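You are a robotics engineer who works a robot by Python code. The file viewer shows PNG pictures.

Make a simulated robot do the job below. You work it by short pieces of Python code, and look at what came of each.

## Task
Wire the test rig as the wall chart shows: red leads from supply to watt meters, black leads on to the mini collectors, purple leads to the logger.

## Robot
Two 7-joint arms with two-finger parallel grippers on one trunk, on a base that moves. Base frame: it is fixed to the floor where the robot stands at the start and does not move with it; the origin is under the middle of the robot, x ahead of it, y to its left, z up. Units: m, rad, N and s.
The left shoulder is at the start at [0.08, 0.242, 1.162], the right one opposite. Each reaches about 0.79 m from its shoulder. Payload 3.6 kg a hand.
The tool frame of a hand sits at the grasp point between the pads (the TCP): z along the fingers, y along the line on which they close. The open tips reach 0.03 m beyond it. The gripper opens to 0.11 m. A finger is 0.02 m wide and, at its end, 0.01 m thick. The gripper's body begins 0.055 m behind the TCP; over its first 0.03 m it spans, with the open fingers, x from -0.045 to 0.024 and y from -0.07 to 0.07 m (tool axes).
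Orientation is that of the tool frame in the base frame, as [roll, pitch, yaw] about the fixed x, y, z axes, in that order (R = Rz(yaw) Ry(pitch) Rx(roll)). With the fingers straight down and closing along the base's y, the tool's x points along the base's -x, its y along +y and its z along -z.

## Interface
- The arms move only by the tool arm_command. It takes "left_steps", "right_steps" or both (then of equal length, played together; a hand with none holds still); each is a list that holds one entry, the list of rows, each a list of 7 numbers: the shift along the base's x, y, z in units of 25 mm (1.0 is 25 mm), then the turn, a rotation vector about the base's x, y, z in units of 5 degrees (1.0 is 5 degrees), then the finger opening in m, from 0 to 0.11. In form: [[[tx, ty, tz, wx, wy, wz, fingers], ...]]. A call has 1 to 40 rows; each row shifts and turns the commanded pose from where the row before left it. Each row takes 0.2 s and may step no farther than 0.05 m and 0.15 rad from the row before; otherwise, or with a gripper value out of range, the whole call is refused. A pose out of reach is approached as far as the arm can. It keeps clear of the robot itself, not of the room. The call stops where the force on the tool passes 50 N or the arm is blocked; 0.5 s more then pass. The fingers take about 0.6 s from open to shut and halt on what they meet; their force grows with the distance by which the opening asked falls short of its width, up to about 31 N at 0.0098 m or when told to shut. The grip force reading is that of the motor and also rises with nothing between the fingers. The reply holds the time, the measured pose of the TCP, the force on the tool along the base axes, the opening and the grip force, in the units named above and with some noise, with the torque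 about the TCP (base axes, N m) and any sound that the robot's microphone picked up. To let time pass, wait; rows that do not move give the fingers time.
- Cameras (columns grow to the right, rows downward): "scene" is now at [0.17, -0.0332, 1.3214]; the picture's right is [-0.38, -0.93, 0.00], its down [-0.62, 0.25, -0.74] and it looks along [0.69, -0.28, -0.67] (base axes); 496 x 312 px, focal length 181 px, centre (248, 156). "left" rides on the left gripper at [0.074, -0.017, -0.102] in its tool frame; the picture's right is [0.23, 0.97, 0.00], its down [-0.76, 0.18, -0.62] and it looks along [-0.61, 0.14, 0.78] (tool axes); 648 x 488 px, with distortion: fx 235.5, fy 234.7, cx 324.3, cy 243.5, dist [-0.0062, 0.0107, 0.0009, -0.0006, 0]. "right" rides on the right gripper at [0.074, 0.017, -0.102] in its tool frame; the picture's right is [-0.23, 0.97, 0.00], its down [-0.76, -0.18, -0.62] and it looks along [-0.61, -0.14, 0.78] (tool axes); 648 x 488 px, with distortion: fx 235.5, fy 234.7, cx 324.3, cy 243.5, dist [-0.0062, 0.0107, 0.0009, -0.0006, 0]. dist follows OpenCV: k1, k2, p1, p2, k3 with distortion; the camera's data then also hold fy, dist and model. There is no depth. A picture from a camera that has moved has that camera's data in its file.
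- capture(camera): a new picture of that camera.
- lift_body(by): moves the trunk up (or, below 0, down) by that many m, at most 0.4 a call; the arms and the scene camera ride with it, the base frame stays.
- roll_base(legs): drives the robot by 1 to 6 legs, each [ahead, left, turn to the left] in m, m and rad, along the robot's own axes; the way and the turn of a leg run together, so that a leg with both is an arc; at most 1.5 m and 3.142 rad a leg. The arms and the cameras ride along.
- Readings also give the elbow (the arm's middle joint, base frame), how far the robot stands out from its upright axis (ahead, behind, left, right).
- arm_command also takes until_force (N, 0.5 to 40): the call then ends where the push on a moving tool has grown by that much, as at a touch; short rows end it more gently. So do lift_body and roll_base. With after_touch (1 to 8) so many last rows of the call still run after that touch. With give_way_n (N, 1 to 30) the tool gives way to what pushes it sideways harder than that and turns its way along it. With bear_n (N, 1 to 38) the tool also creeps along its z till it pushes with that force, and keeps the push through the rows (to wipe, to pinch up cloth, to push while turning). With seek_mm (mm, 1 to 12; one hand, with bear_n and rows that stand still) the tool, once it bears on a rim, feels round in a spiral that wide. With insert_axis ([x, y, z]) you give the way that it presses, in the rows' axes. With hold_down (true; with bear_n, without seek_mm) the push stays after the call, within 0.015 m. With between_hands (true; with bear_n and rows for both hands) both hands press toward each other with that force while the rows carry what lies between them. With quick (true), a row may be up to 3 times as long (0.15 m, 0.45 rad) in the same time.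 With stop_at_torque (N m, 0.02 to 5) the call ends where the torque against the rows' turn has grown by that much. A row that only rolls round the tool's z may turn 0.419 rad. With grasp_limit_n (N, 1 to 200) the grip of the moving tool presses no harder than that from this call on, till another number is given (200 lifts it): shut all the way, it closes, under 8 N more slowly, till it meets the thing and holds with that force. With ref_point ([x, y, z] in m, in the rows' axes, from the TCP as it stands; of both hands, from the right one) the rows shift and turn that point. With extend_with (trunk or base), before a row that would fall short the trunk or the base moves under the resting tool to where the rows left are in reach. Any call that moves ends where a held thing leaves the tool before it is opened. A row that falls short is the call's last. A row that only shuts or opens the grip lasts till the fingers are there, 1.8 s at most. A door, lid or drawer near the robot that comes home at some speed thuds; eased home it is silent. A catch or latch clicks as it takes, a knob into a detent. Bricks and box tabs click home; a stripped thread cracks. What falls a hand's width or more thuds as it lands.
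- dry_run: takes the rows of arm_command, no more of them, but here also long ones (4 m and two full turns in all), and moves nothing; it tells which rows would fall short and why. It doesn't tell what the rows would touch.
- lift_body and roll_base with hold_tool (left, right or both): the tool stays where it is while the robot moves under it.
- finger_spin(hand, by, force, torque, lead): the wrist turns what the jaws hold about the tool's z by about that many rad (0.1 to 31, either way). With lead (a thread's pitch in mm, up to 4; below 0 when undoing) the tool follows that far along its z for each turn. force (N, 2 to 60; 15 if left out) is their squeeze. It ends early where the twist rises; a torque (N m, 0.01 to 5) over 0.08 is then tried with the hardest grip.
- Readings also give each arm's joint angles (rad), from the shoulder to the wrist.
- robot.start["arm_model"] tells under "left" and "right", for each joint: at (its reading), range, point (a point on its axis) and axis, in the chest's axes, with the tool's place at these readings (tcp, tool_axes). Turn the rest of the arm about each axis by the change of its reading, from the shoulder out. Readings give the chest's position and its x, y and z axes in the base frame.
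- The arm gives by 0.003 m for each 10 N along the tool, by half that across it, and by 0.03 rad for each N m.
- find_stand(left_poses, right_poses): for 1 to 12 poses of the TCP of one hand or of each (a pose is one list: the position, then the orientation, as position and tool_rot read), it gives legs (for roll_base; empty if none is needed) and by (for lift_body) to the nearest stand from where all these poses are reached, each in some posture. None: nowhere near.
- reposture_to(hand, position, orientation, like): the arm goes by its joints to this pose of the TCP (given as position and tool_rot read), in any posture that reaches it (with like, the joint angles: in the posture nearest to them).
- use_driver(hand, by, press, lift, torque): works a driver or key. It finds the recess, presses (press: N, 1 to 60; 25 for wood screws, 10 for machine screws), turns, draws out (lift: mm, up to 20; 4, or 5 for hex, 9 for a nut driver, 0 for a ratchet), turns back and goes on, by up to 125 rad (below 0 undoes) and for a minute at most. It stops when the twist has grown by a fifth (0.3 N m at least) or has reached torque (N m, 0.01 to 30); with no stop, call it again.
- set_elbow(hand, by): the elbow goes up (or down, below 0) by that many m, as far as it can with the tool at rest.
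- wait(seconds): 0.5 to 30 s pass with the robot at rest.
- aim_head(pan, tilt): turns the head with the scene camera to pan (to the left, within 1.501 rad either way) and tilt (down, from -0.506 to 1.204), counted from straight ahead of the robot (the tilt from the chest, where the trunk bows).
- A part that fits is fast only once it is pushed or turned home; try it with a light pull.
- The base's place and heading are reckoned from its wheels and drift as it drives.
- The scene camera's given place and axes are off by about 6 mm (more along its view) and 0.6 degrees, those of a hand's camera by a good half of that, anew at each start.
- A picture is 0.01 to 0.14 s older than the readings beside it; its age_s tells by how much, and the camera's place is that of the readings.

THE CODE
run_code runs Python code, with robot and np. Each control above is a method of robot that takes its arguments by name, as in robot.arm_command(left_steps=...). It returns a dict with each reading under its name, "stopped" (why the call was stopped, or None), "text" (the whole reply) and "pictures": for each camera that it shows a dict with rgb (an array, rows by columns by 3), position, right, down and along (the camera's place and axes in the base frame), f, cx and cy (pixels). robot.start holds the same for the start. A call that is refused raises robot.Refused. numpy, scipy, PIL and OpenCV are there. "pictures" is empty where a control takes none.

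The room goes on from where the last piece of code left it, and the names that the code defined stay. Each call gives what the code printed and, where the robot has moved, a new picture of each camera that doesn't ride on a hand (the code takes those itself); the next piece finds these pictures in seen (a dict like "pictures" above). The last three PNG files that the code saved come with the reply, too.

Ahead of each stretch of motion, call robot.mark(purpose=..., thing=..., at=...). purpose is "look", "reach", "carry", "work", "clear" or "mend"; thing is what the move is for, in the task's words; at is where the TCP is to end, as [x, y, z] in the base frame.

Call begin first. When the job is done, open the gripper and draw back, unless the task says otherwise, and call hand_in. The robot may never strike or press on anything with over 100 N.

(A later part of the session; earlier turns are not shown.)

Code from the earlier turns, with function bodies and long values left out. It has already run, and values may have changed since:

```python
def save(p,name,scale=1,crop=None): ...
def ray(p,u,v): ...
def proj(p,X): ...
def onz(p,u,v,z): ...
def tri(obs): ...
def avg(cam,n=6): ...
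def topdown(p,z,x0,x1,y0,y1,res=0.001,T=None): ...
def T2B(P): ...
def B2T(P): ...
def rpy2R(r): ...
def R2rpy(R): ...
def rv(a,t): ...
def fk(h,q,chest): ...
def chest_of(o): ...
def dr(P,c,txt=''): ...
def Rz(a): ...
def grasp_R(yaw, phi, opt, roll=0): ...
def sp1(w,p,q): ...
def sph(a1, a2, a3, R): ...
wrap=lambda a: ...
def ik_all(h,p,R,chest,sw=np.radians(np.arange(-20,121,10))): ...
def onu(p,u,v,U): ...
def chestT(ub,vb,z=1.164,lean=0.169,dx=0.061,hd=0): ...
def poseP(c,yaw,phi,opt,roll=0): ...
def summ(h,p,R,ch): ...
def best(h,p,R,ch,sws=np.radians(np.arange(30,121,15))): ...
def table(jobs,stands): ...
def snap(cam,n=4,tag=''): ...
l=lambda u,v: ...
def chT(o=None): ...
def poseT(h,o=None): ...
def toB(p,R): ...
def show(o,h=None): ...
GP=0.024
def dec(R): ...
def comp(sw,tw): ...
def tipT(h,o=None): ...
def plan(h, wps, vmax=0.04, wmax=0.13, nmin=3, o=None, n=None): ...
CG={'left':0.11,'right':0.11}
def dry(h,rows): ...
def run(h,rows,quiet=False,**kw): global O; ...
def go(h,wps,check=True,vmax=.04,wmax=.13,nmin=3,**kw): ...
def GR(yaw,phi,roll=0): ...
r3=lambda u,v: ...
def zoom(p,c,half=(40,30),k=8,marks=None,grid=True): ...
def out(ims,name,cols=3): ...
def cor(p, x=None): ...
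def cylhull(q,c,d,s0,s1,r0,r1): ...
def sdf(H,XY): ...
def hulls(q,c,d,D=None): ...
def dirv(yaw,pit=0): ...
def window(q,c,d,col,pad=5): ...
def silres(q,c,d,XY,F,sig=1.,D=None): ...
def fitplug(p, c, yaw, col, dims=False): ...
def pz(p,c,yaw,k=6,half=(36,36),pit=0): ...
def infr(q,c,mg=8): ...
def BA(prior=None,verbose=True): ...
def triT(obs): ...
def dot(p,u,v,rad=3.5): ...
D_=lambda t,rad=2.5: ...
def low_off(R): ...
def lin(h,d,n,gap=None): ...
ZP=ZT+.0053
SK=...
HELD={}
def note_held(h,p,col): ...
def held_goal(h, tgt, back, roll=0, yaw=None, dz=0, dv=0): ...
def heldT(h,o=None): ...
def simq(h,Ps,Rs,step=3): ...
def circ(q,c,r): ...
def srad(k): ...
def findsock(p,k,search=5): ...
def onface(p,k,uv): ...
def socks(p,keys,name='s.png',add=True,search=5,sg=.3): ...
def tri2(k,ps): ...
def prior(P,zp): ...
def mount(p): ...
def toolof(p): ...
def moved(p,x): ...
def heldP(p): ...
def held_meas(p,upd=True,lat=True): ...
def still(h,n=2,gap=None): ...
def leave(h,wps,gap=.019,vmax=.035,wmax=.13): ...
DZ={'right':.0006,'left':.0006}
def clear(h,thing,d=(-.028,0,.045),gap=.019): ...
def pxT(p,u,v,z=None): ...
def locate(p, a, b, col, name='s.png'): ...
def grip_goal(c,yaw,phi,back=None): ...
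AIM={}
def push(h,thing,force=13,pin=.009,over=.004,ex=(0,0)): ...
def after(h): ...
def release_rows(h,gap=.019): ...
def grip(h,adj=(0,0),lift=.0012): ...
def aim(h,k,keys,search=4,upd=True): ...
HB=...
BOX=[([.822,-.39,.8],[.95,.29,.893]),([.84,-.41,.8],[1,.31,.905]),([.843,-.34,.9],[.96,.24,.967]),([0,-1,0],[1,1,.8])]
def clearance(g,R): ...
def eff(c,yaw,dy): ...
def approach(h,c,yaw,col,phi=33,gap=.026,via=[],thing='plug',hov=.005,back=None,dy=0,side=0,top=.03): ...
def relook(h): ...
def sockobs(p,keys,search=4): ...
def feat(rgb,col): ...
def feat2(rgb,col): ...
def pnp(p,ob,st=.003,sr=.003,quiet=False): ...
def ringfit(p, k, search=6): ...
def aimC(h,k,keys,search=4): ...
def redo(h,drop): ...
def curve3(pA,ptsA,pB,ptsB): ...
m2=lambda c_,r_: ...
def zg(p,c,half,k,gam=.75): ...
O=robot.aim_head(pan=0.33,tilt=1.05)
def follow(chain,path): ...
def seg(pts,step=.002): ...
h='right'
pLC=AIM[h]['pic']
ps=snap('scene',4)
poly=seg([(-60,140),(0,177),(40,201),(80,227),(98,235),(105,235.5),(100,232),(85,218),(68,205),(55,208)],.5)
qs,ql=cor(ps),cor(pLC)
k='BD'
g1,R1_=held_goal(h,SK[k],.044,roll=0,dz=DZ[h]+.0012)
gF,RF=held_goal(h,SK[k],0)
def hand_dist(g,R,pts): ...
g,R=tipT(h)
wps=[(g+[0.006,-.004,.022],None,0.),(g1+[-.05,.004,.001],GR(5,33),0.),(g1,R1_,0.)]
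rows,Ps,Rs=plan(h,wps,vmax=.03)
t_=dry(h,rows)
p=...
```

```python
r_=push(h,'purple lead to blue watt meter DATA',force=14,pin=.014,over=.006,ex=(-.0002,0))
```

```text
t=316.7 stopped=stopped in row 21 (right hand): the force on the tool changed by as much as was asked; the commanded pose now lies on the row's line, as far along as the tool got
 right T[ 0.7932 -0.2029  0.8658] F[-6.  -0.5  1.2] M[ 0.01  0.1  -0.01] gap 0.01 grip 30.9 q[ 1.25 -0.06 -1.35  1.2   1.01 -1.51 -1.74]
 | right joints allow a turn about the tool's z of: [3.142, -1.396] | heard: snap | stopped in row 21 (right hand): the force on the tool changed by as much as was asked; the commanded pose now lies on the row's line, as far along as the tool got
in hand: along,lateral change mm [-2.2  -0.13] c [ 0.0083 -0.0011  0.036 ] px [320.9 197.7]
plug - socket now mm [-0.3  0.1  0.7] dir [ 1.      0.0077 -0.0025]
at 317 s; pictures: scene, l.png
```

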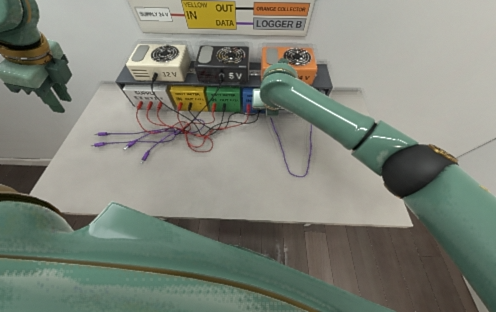

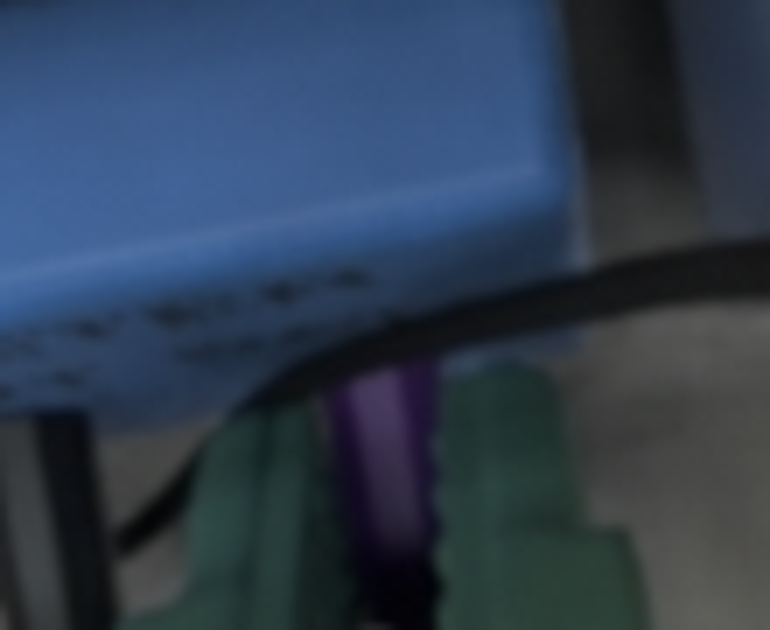

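```python
pBD=AIM[h]['pic']
g,R=tipT(h);CG[h]=.018
rows,Ps,Rs=plan(h,[(g+[-.028,0,.042],R,.018),(np.array([.66,-.27,.95]),GR(15,30),.026)],.03)
print(dry(h,rows));robot.mark(purpose='clear',thing='purple lead in blue watt meter DATA',at=T2B(Ps[-1]).tolist())
run(h,release_rows(h,.018)+rows)
pr=snap(h,4);ps=snap('scene',6);save(pr,'r.png',2);save(ps,'s.png',9,(85,90,225,170))
```

```text
every row is in reach
t=319.8 stopped=None
 right T[ 0.6503 -0.2739  0.9697] F[-0.5 -0.3 -0.1] M[ 0.03 -0.02  0.  ] gap 0.026 grip 0.0 q[ 1.3   0.4  -1.22  2.09  1.48 -1.95 -1.58]
 | right joints allow a turn about the tool's z of: [4.538, -1.396]
at 320 s; pictures: scene, r.png, s.png
```

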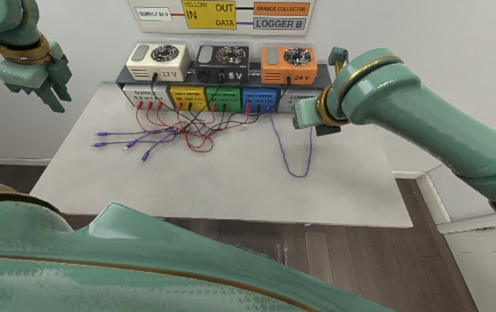

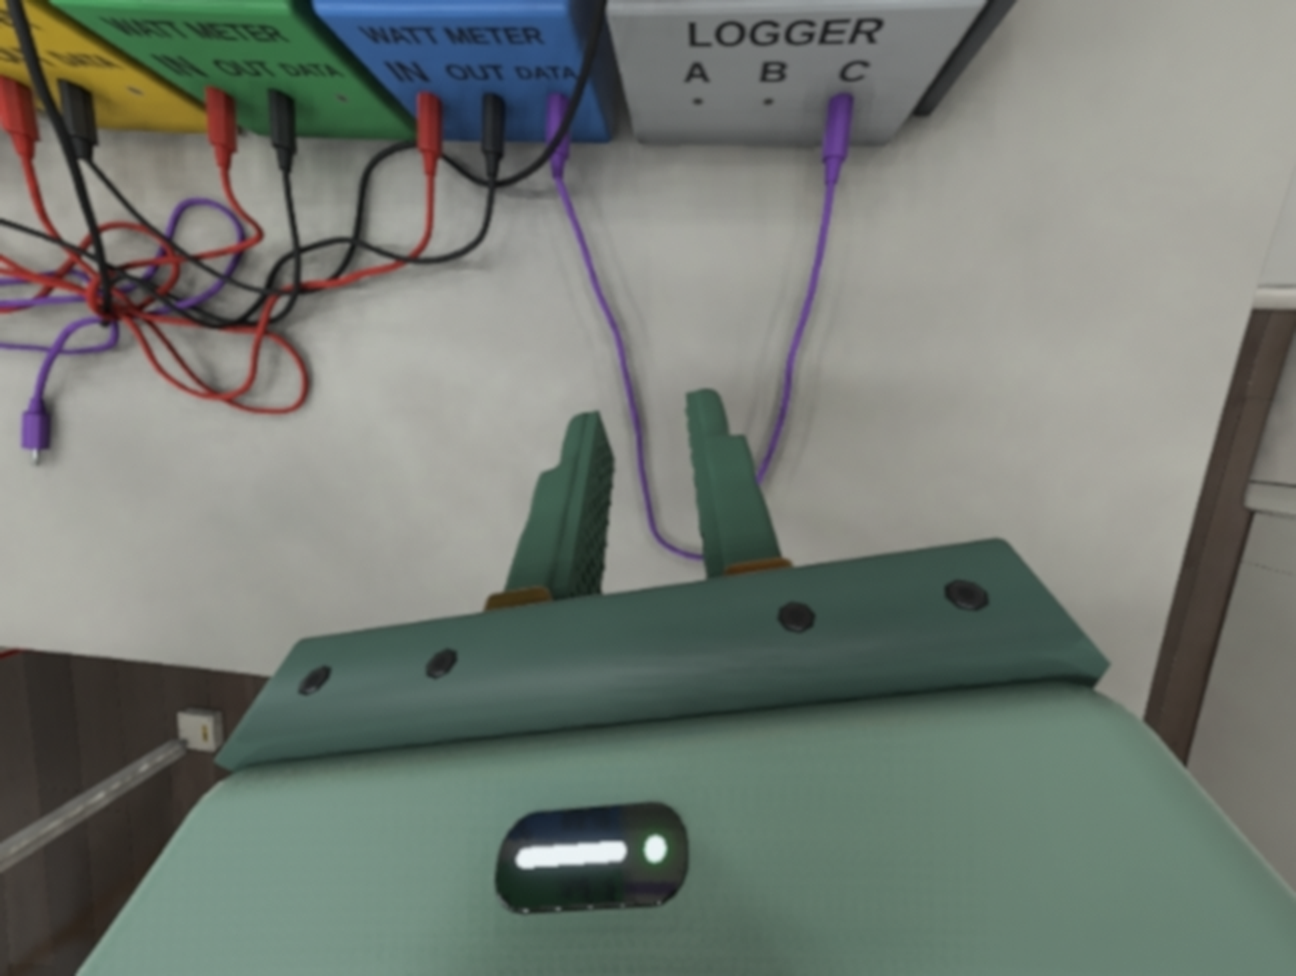

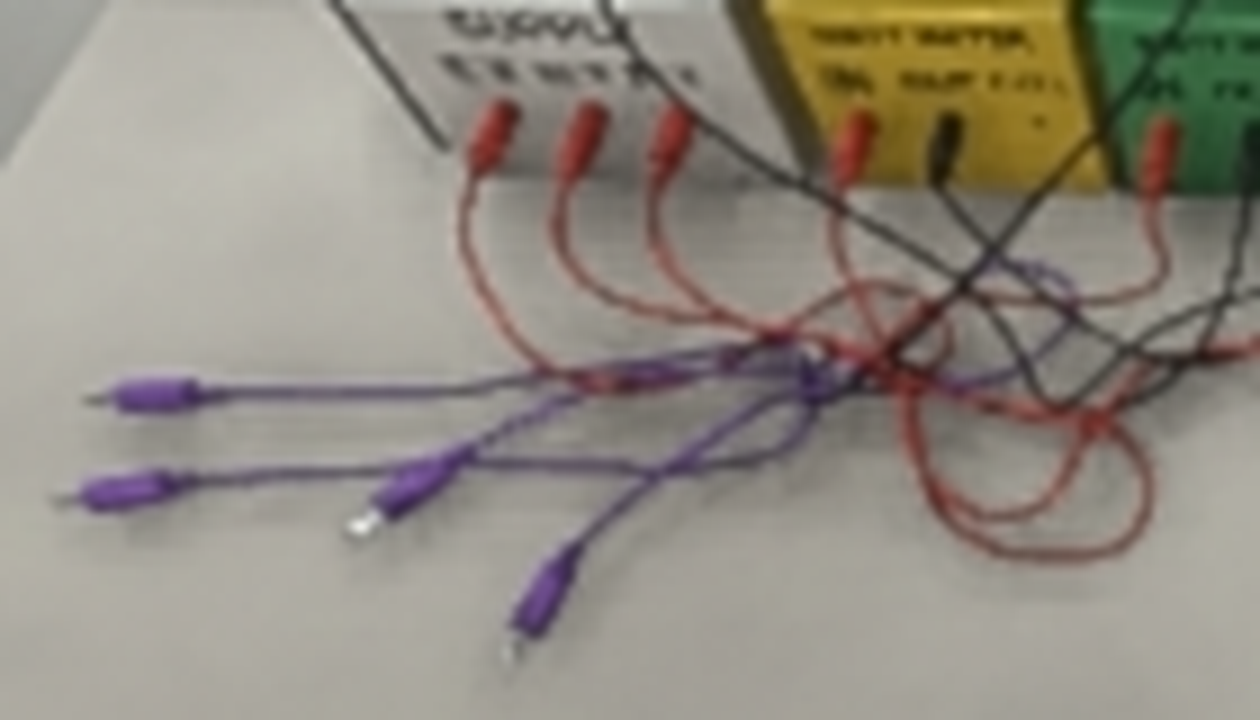

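```python
out([zoom(pr,(65,160),(65,55),9)],'r.png');out([zoom(pBD,(70,320),(70,70),7)],'l.png')
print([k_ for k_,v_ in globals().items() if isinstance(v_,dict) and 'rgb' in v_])
```

```text
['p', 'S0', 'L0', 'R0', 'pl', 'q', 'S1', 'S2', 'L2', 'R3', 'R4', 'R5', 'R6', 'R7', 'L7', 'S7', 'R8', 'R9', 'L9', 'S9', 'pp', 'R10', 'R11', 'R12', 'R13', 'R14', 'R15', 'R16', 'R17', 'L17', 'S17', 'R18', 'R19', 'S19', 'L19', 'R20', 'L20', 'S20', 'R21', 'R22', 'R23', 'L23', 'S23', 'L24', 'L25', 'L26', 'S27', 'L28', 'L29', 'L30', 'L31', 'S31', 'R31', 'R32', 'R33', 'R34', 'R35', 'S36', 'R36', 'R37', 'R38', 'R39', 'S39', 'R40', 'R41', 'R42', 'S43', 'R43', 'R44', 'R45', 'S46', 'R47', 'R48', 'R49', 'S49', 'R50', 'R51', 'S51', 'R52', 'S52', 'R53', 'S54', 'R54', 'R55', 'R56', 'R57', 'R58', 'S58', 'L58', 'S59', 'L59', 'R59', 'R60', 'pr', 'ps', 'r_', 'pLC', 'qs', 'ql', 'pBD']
at 320 s; pictures: r.png, l.png
```

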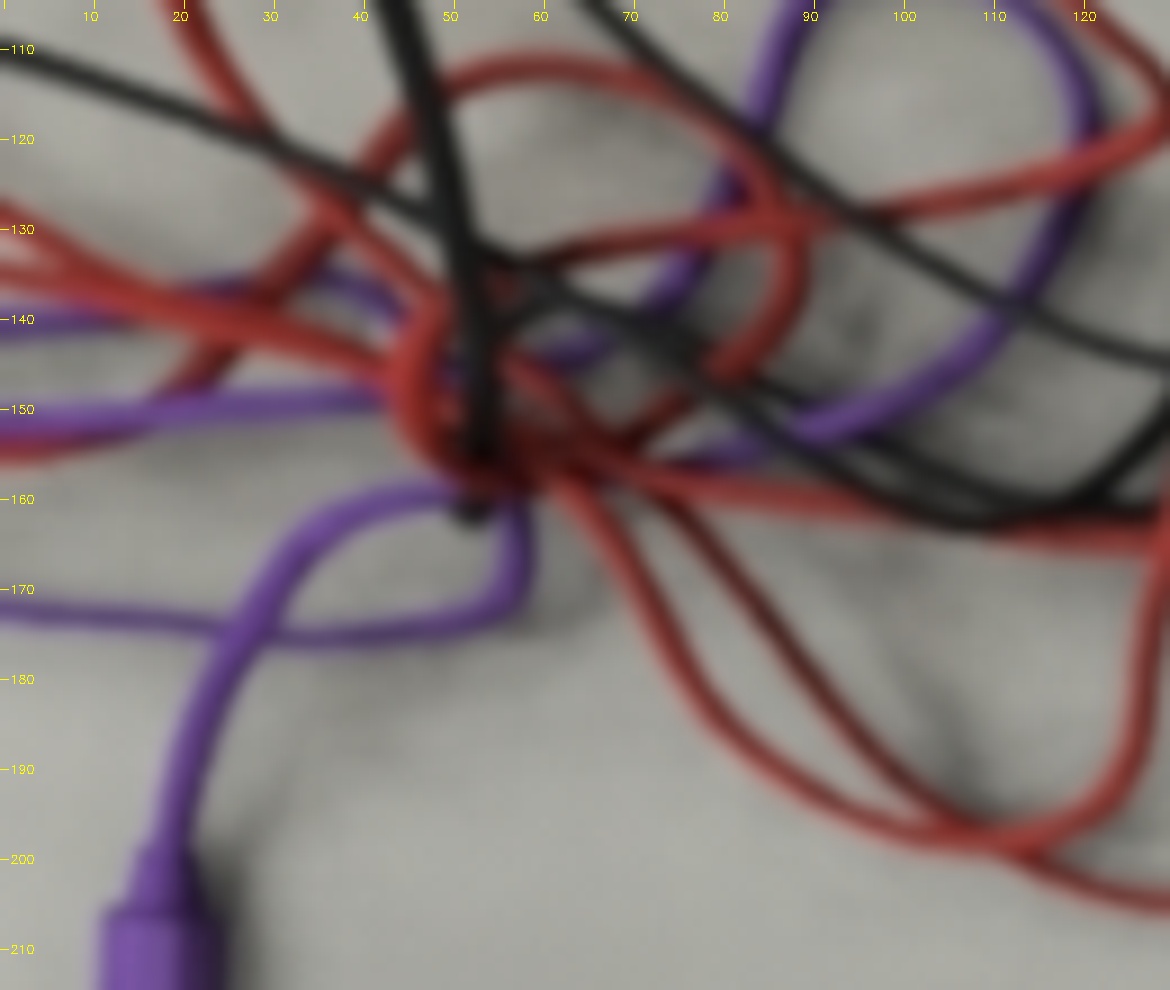

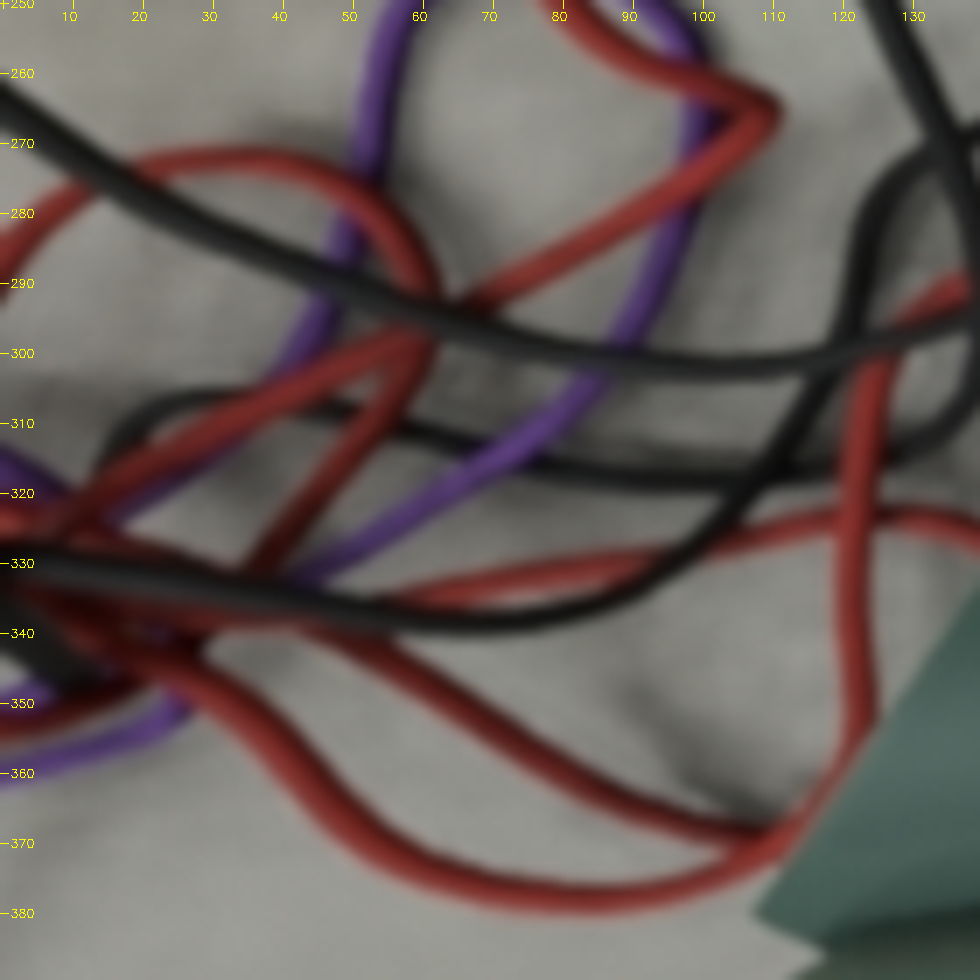

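```python
cb,yb=locate(pr,(17,222),(18,203),'P','r.png')
cb2,yb2=locate(ps,(85+528/9,90+630/9),(85+570/9,90+555/9),'P','s.png')
ca,ya=locate(ps,(85+382/9,90+505/9),(85+455/9,90+465/9),'P','l.png')
print(HB.min(0),HB.max(0),BOX)
print({k_:v_.round(4).tolist() for k_,v_ in SK.items()})
plugs=np.vstack([seg([SK[k_],SK[k_]-[.04,0,0]]) for k_ in 'S5 S12 S24 YI YO Cc Ck'.split()])
cc=seg([(0.805,SK['Cc'][1],.935),(.742,.107,.90),(.72,.064,.87),(.71,.0,.82)])
for c_,y_ in[(cb,yb),(ca,ya)]:
    for phi in(33,30):
        g,R=grip_goal(c_,y_,phi);print(np.degrees(y_).round(),phi,clearance(g,R),'plugs %.3f cc %.3f'%(hand_dist(g,R,plugs),hand_dist(g,R,cc)))
```

```text
plug [0.6166 0.1803 0.8055] yaw 166.1 err 0.148
plug [0.616  0.1808 0.8055] yaw 169.0 err 0.103
plug [0.6648 0.2474 0.8055] yaw 130.9 err 0.107
[-0.05 -0.06 -0.23] [ 0.11   0.06  -0.055] [([0.822, -0.39, 0.8], [0.95, 0.29, 0.893]), ([0.84, -0.41, 0.8], [1, 0.31, 0.905]), ([0.843, -0.34, 0.9], [0.96, 0.24, 0.967]), ([0, -1, 0], [1, 1, 0.8])]
{'S5': [0.8235, 0.239, 0.8374], 'S12': [0.8235, 0.205, 0.8374], 'S24': [0.8235, 0.171, 0.8374], 'YI': [0.8235, 0.1003, 0.8374], 'YO': [0.8235, 0.0663, 0.8374], 'YD': [0.8235, 0.0323, 0.8374], 'GI': [0.8236, -0.0162, 0.8374], 'GO': [0.8236, -0.0502, 0.8374], 'GD': [0.8236, -0.0842, 0.8374], 'BI': [0.8236, -0.1327, 0.8374], 'BO': [0.8236, -0.1667, 0.8374], 'BD': [0.8236, -0.2007, 0.8374], 'LA': [0.8237, -0.2715, 0.8374], 'LB': [0.8237, -0.3055, 0.8374], 'LC': [0.8237, -0.3395, 0.8374], 'Cc': [0.843, 0.1502, 0.9357], 'Ck': [0.8431, -0.0501, 0.9357], 'Co': [0.8431, -0.2504, 0.9357], 'S12m': [0.8105, 0.205, 0.8374], 'S24m': [0.8105, 0.171, 0.8374], 'YIm': [0.8105, 0.1003, 0.8374], 'BIm': [0.8106, -0.1327, 0.8374], 'S5m': [0.8105, 0.239, 0.8374], 'GIm': [0.8106, -0.0162, 0.8374]}
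166.0 33 [0.0695, 0.0799, 0.047, 0.0524] plugs 0.033 cc 0.014
166.0 30 [0.0747, 0.091, 0.0601, 0.0563] plugs 0.044 cc 0.019
131.0 33 [0.0303, 0.0478, 0.0462, 0.0524] plugs 0.021 cc 0.020
131.0 30 [0.0347, 0.0509, 0.0532, 0.0563] plugs 0.025 cc 0.026
at 320 s; pictures: r.png, s.png, l.png
```

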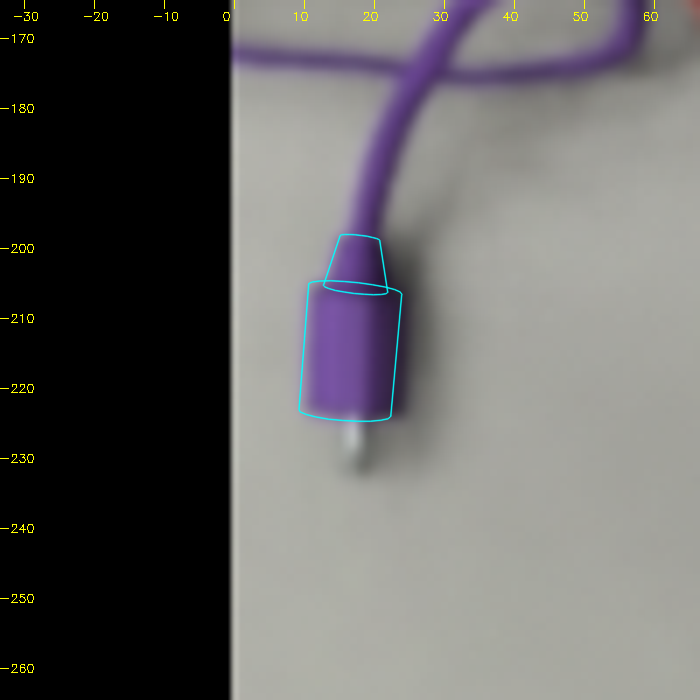

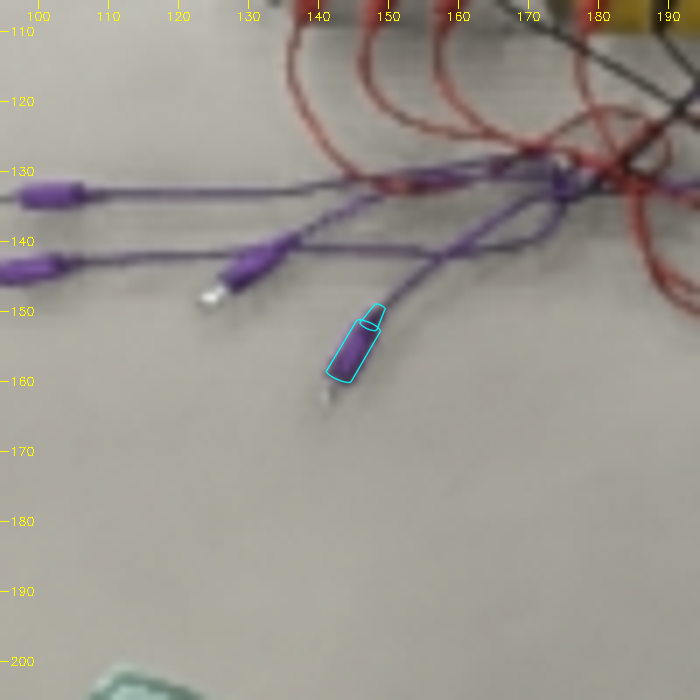

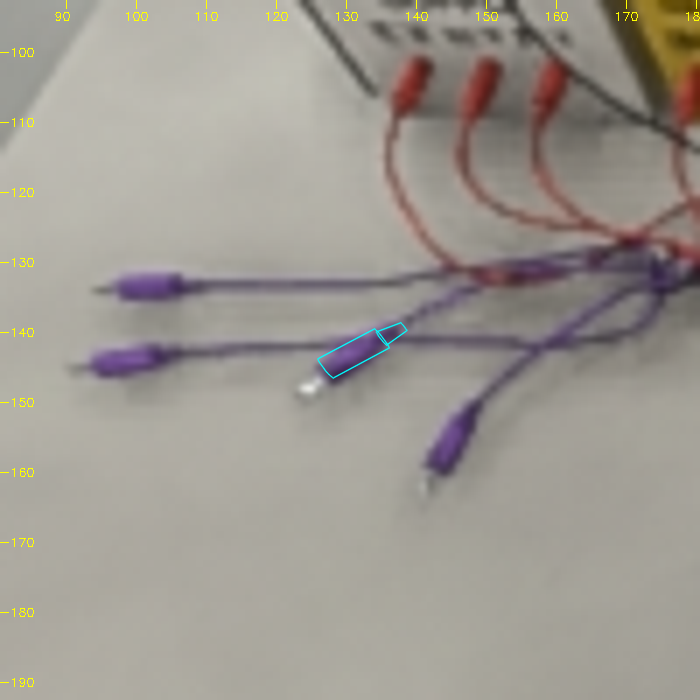

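```python
h='left';O=robot.dry_run(left_steps=[still('left',1)]) if False else O
cb=np.array([.6163,.1805,ZP]);yb=np.radians(168)
g2,R2=grip_goal(cb,yb,31);print(tipT(h)[0],g2)
H_=HELD.get('left');print(H_['c'],H_['d'])
gy,Ry=held_goal(h,SK['YD'],.044,roll=-12)
base=[(np.array([.62,.22,.89]),GR(150,28),.026,1),(g2+[0,0,.03],R2,.026,1),(g2,R2,.026)]
for ext in [[],[(np.array([.57,.25,.84]),GR(145,31),0),(np.array([.51,.41,.88]),GR(125,31),0)],
            [(np.array([.57,.25,.84]),GR(145,31),0),(np.array([.51,.41,.88]),GR(125,31),0),(np.array([.53,.44,1.]),GR(100,31),0),(np.array([.58,.2,.97]),GR(40,31),0,-1),(gy+[-.02,0,.06],Ry,0,-1),(gy,Ry,0)]]:
    rows,Ps,Rs=plan(h,base+ext,vmax=.06,wmax=.2);print(len(rows),dry(h,rows)[:400])
```

```text
[0.6682 0.3035 0.9803] [0.6306 0.1775 0.8105]
[0.0097 0.0008 0.0366] [0.846  0.0009 0.5331]
10 every row is in reach
14 every row is in reach
27 left hand would fall short: row 18, 19, 20, 21, 22, 23, 24, 25, 26, 27 (row 18: joint 4 at its end (1 is at the shoulder); short by 0.012 m and 0.052 rad; another posture of the arm reaches the last pose; with extend_with the robot looks for a place from which the rows are in reach)
at 320 s; pictures: scene
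```

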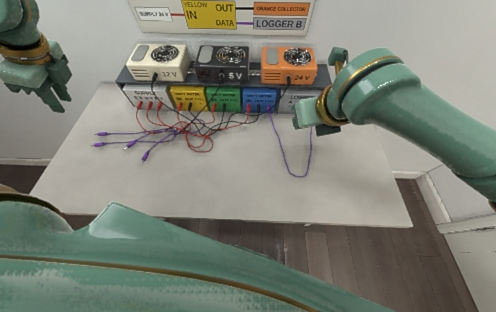

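```python
pull=[(np.array([.57,.25,.84]),GR(145,31),0),(np.array([.51,.41,.88]),GR(125,31),0)]
for nm,ext in dict(
 a=[(np.array([.56,.44,.96]),GR(110,31),0),(np.array([.64,.25,.96]),GR(70,31),0,-1),(np.array([.68,.08,.95]),GR(20,31,-8),0,-1),(gy+[-.01,0,.06],Ry,0,-1),(gy,Ry,0)],
 b=[(np.array([.56,.44,.96]),GR(110,31),0),(np.array([.60,.25,.92]),GR(90,31),0,-1),(np.array([.66,.08,.93]),GR(40,31,-8),0,-1),(gy+[-.01,0,.06],Ry,0,-1),(gy,Ry,0)],
 c=[(np.array([.56,.44,.96]),GR(110,31),0),(np.array([.67,.25,.98]),GR(60,25),0,-1),(np.array([.71,.08,.96]),GR(15,28,-8),0,-1),(gy+[-.01,0,.06],Ry,0,-1),(gy,Ry,0)]).items():
    rows,Ps,Rs=plan(h,base+pull+ext,vmax=.06,wmax=.2);print(nm,len(rows),dry(h,rows)[:300])
```

```text
a 28 left hand would fall short: row 21, 22, 23, 24, 25 (row 21: joint 4 at its end (1 is at the shoulder); short by 0.038 m and 0.209 rad; another posture of the arm reaches the last pose; with extend_with the robot looks for a place from which the rows are in reach)
b 29 left hand would fall short: row 20, 21, 22, 23, 24, 25, 26 (row 20: joint 4 at its end (1 is at the shoulder); short by 0.024 m and 0.105 rad; another posture of the arm reaches the last pose; with extend_with the robot looks for a place from which the rows are in reach)
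c 27 every row is in reach
at 320 s; pictures: scene
```

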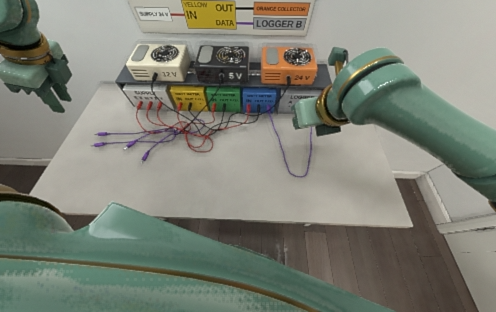

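```python
p=approach(h,cb,yb,'P',phi=31,gap=.026,via=[(np.array([.62,.22,.89]),GR(150,28),.026,1)],thing='purple lead',hov=.013);save(p,'l.png',2)
```

```text
t=323.4 stopped=None
 left T[0.6421 0.1735 0.8467] F[-1.1  0.2  1. ] M[0.   0.02 0.01] gap 0.0262 grip 0.0 q[ 1.54  1.29 -1.84  1.8   2.33 -1.93  1.2 ]
 | left joints allow a turn about the tool's z of: [4.363, -1.92]
plug [0.618  0.1812 0.8055] yaw 168.1 err 0.135 to go mm: along -0.9 left -1.8 down 13.9 dyaw 0.4
at 323 s; pictures: scene, r.png, l.png
```

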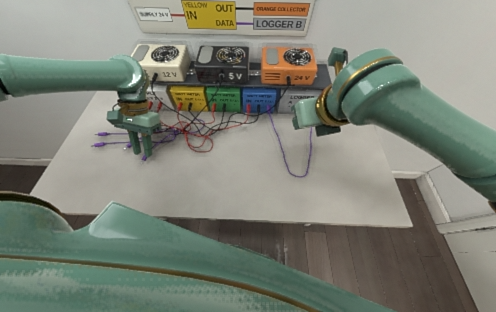

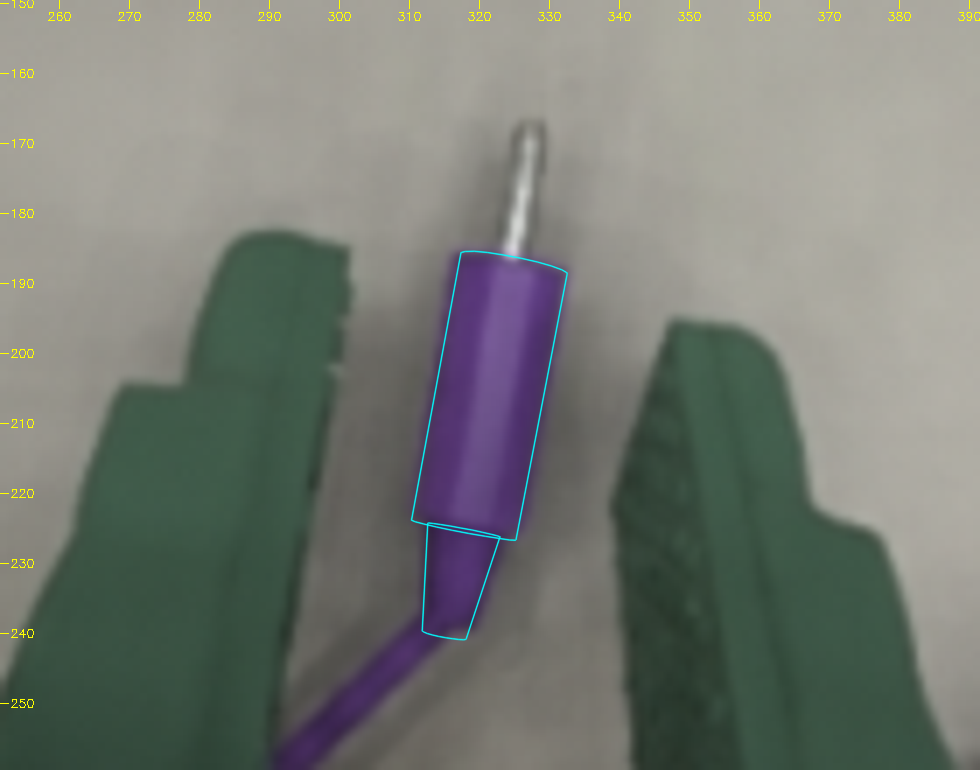

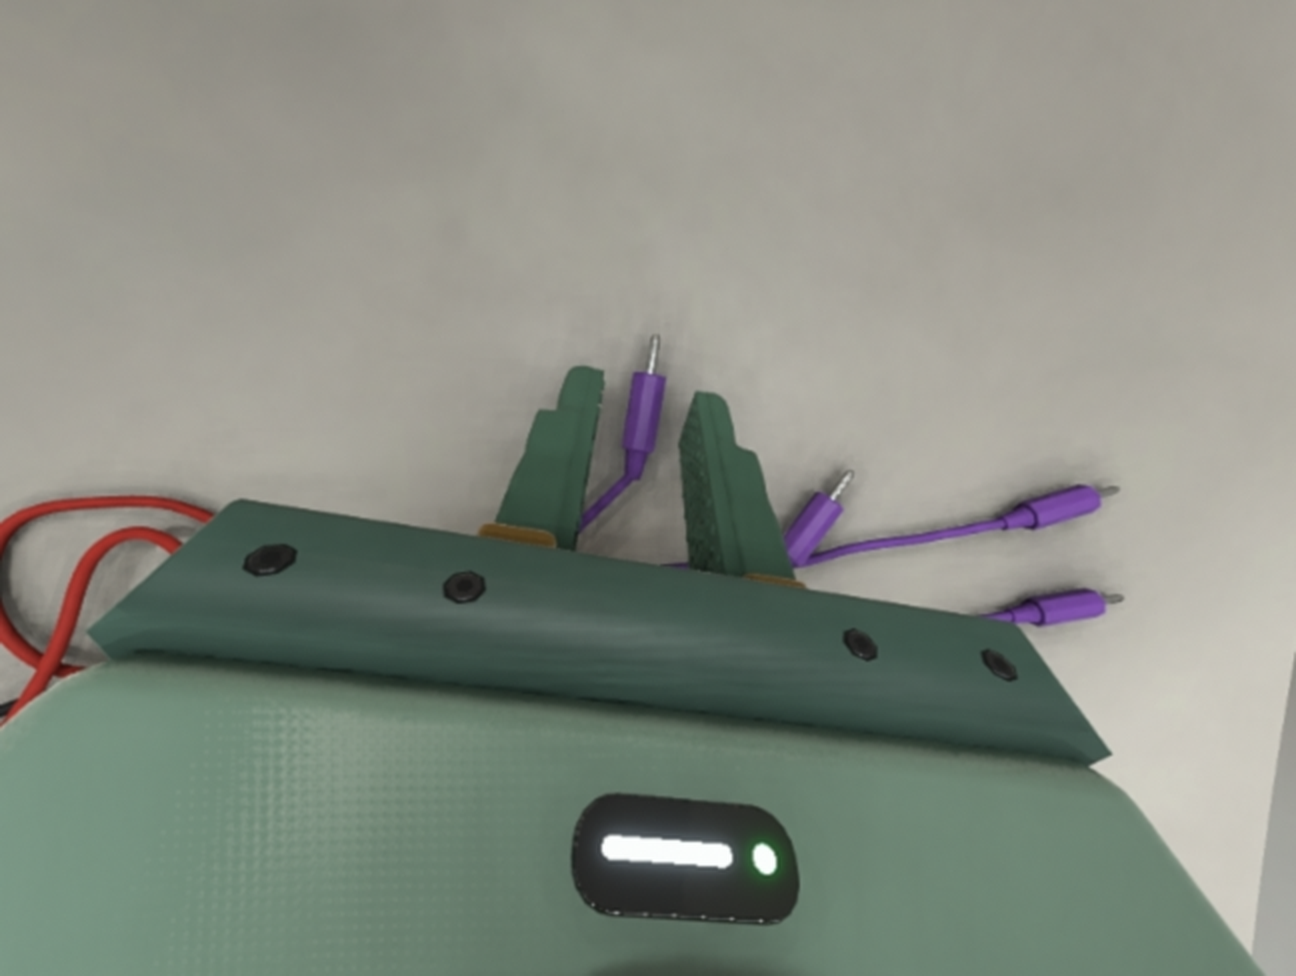

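```python
pL1=p;p=grip(h,adj=(.0006,0));print(HELD[h]['c'],HELD[h]['d'])
```

```text
t=327.1 stopped=None
 left T[0.6437 0.1749 0.8315] F[0.1 0.8 0.1] M[0.02 0.01 0.02] gap 0.0101 grip 30.4 q[ 1.5   1.27 -1.84  1.77  2.3  -1.89  1.16]
 | left joints allow a turn about the tool's z of: [4.363, -1.92] | a touch in row 13; it went on from row 14
tips over table (camera) 0.0015
in hand: along,lateral change mm [0.16 0.14] c [0.0098 0.0008 0.0362] px [325.  182.9]
[0.0098 0.0008 0.0362] [0.8567 0.0001 0.5158]
at 327 s; pictures: scene, l.png
```

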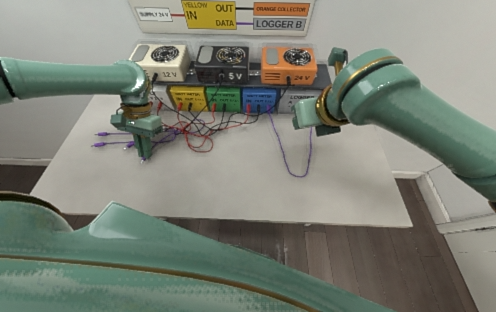

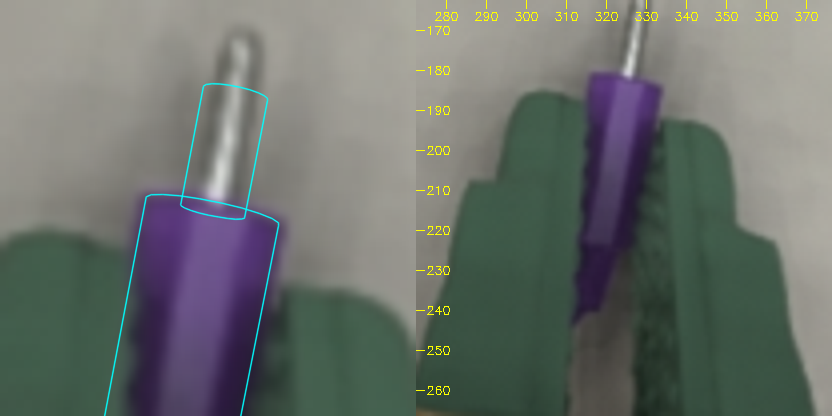

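```python
g,R=tipT(h)
rows,Ps,Rs=plan(h,[(g+[-.02,.012,.012],GR(162,31),0.),(np.array([.565,.255,.84]),GR(142,31),0.),(np.array([.515,.40,.87]),GR(122,31),0.)],vmax=.02)
t_=dry(h,rows);print(len(rows),t_)
robot.mark(purpose='work',thing='purple lead',at=T2B(Ps[-1]).tolist());run(h,rows,until_force=3)
pr=snap('right',4);ps=snap('scene',6);out([zoom(pr,(100,140),(100,100),5)],'r.png');save(ps,'s.png',7,(50,80,230,200))
```

```text
16 every row is in reach
t=338.0 stopped=None
 left T[0.5228 0.3892 0.8904] F[ 0.3 -0.7 -0.5] M[ 0.01 -0.03 -0.01] gap 0.01 grip 30.4 q[ 1.58  2.05 -1.88  2.17  1.75 -1.99  0.15]
 | left joints allow a turn about the tool's z of: [3.142, -2.793]
at 338 s; pictures: scene, r.png, s.png
```

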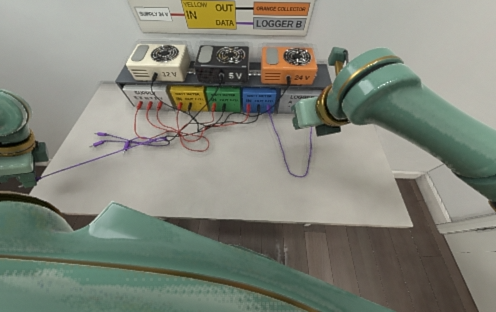

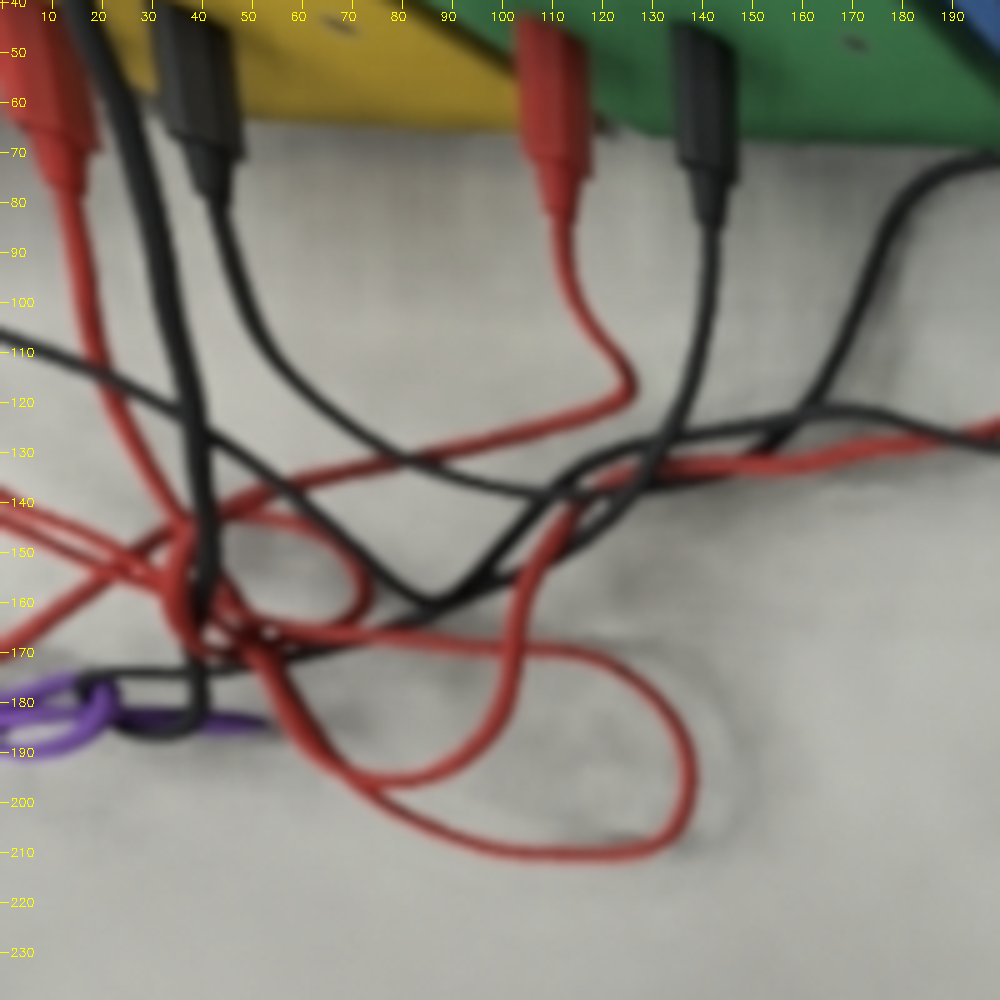

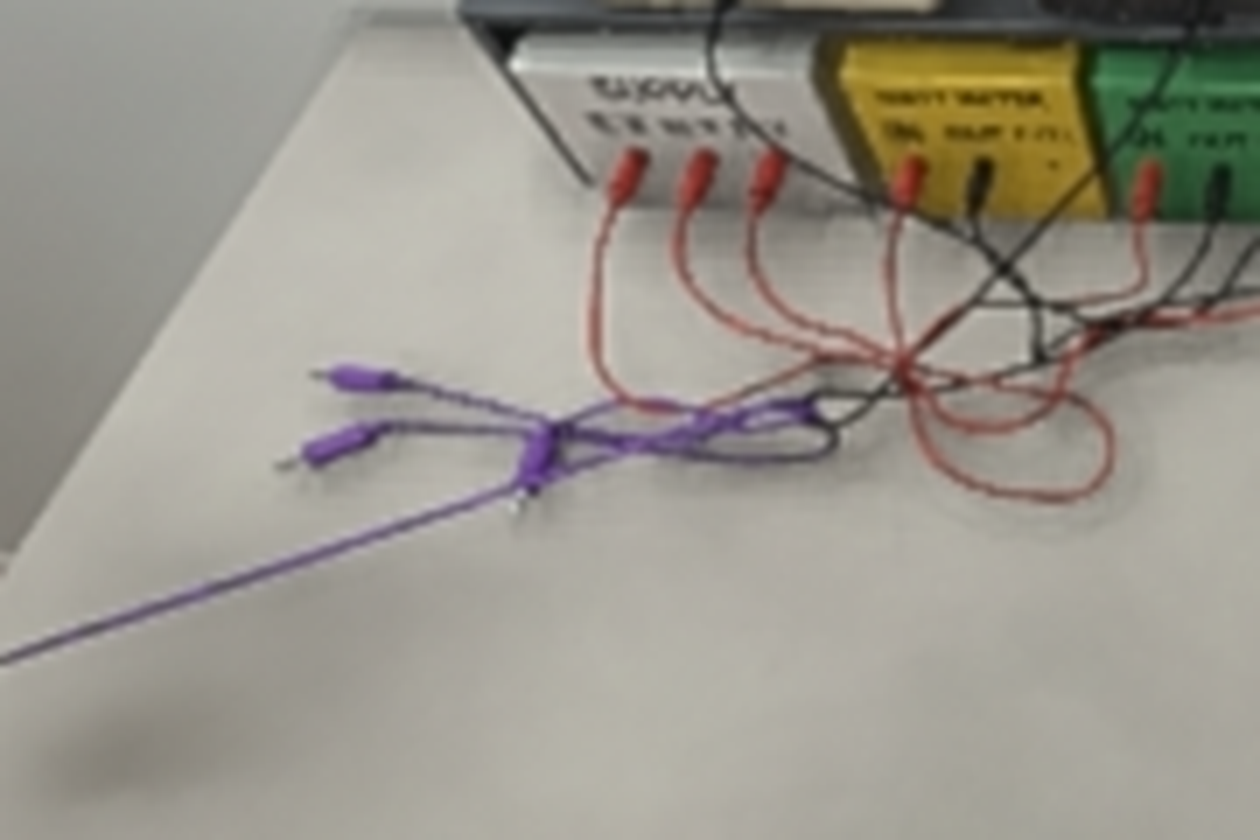

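```python
pr=snap('right',10);ps=snap('scene',12);pl=snap('left',4)
out([zoom(pr,(32,178),(32,26),18)],'r.png');out([zoom(ps,(148,138),(36,20),18)],'s.png');save(pl,'l.png',2)
print(triT([(pr,18,178),(ps,165.5,138)]))
```

```text
(array([0.6776, 0.1161, 0.8364]), [np.float64(0.0021166808473249495), np.float64(0.002116680847324778)])
at 338 s; pictures: r.png, s.png, l.png
```

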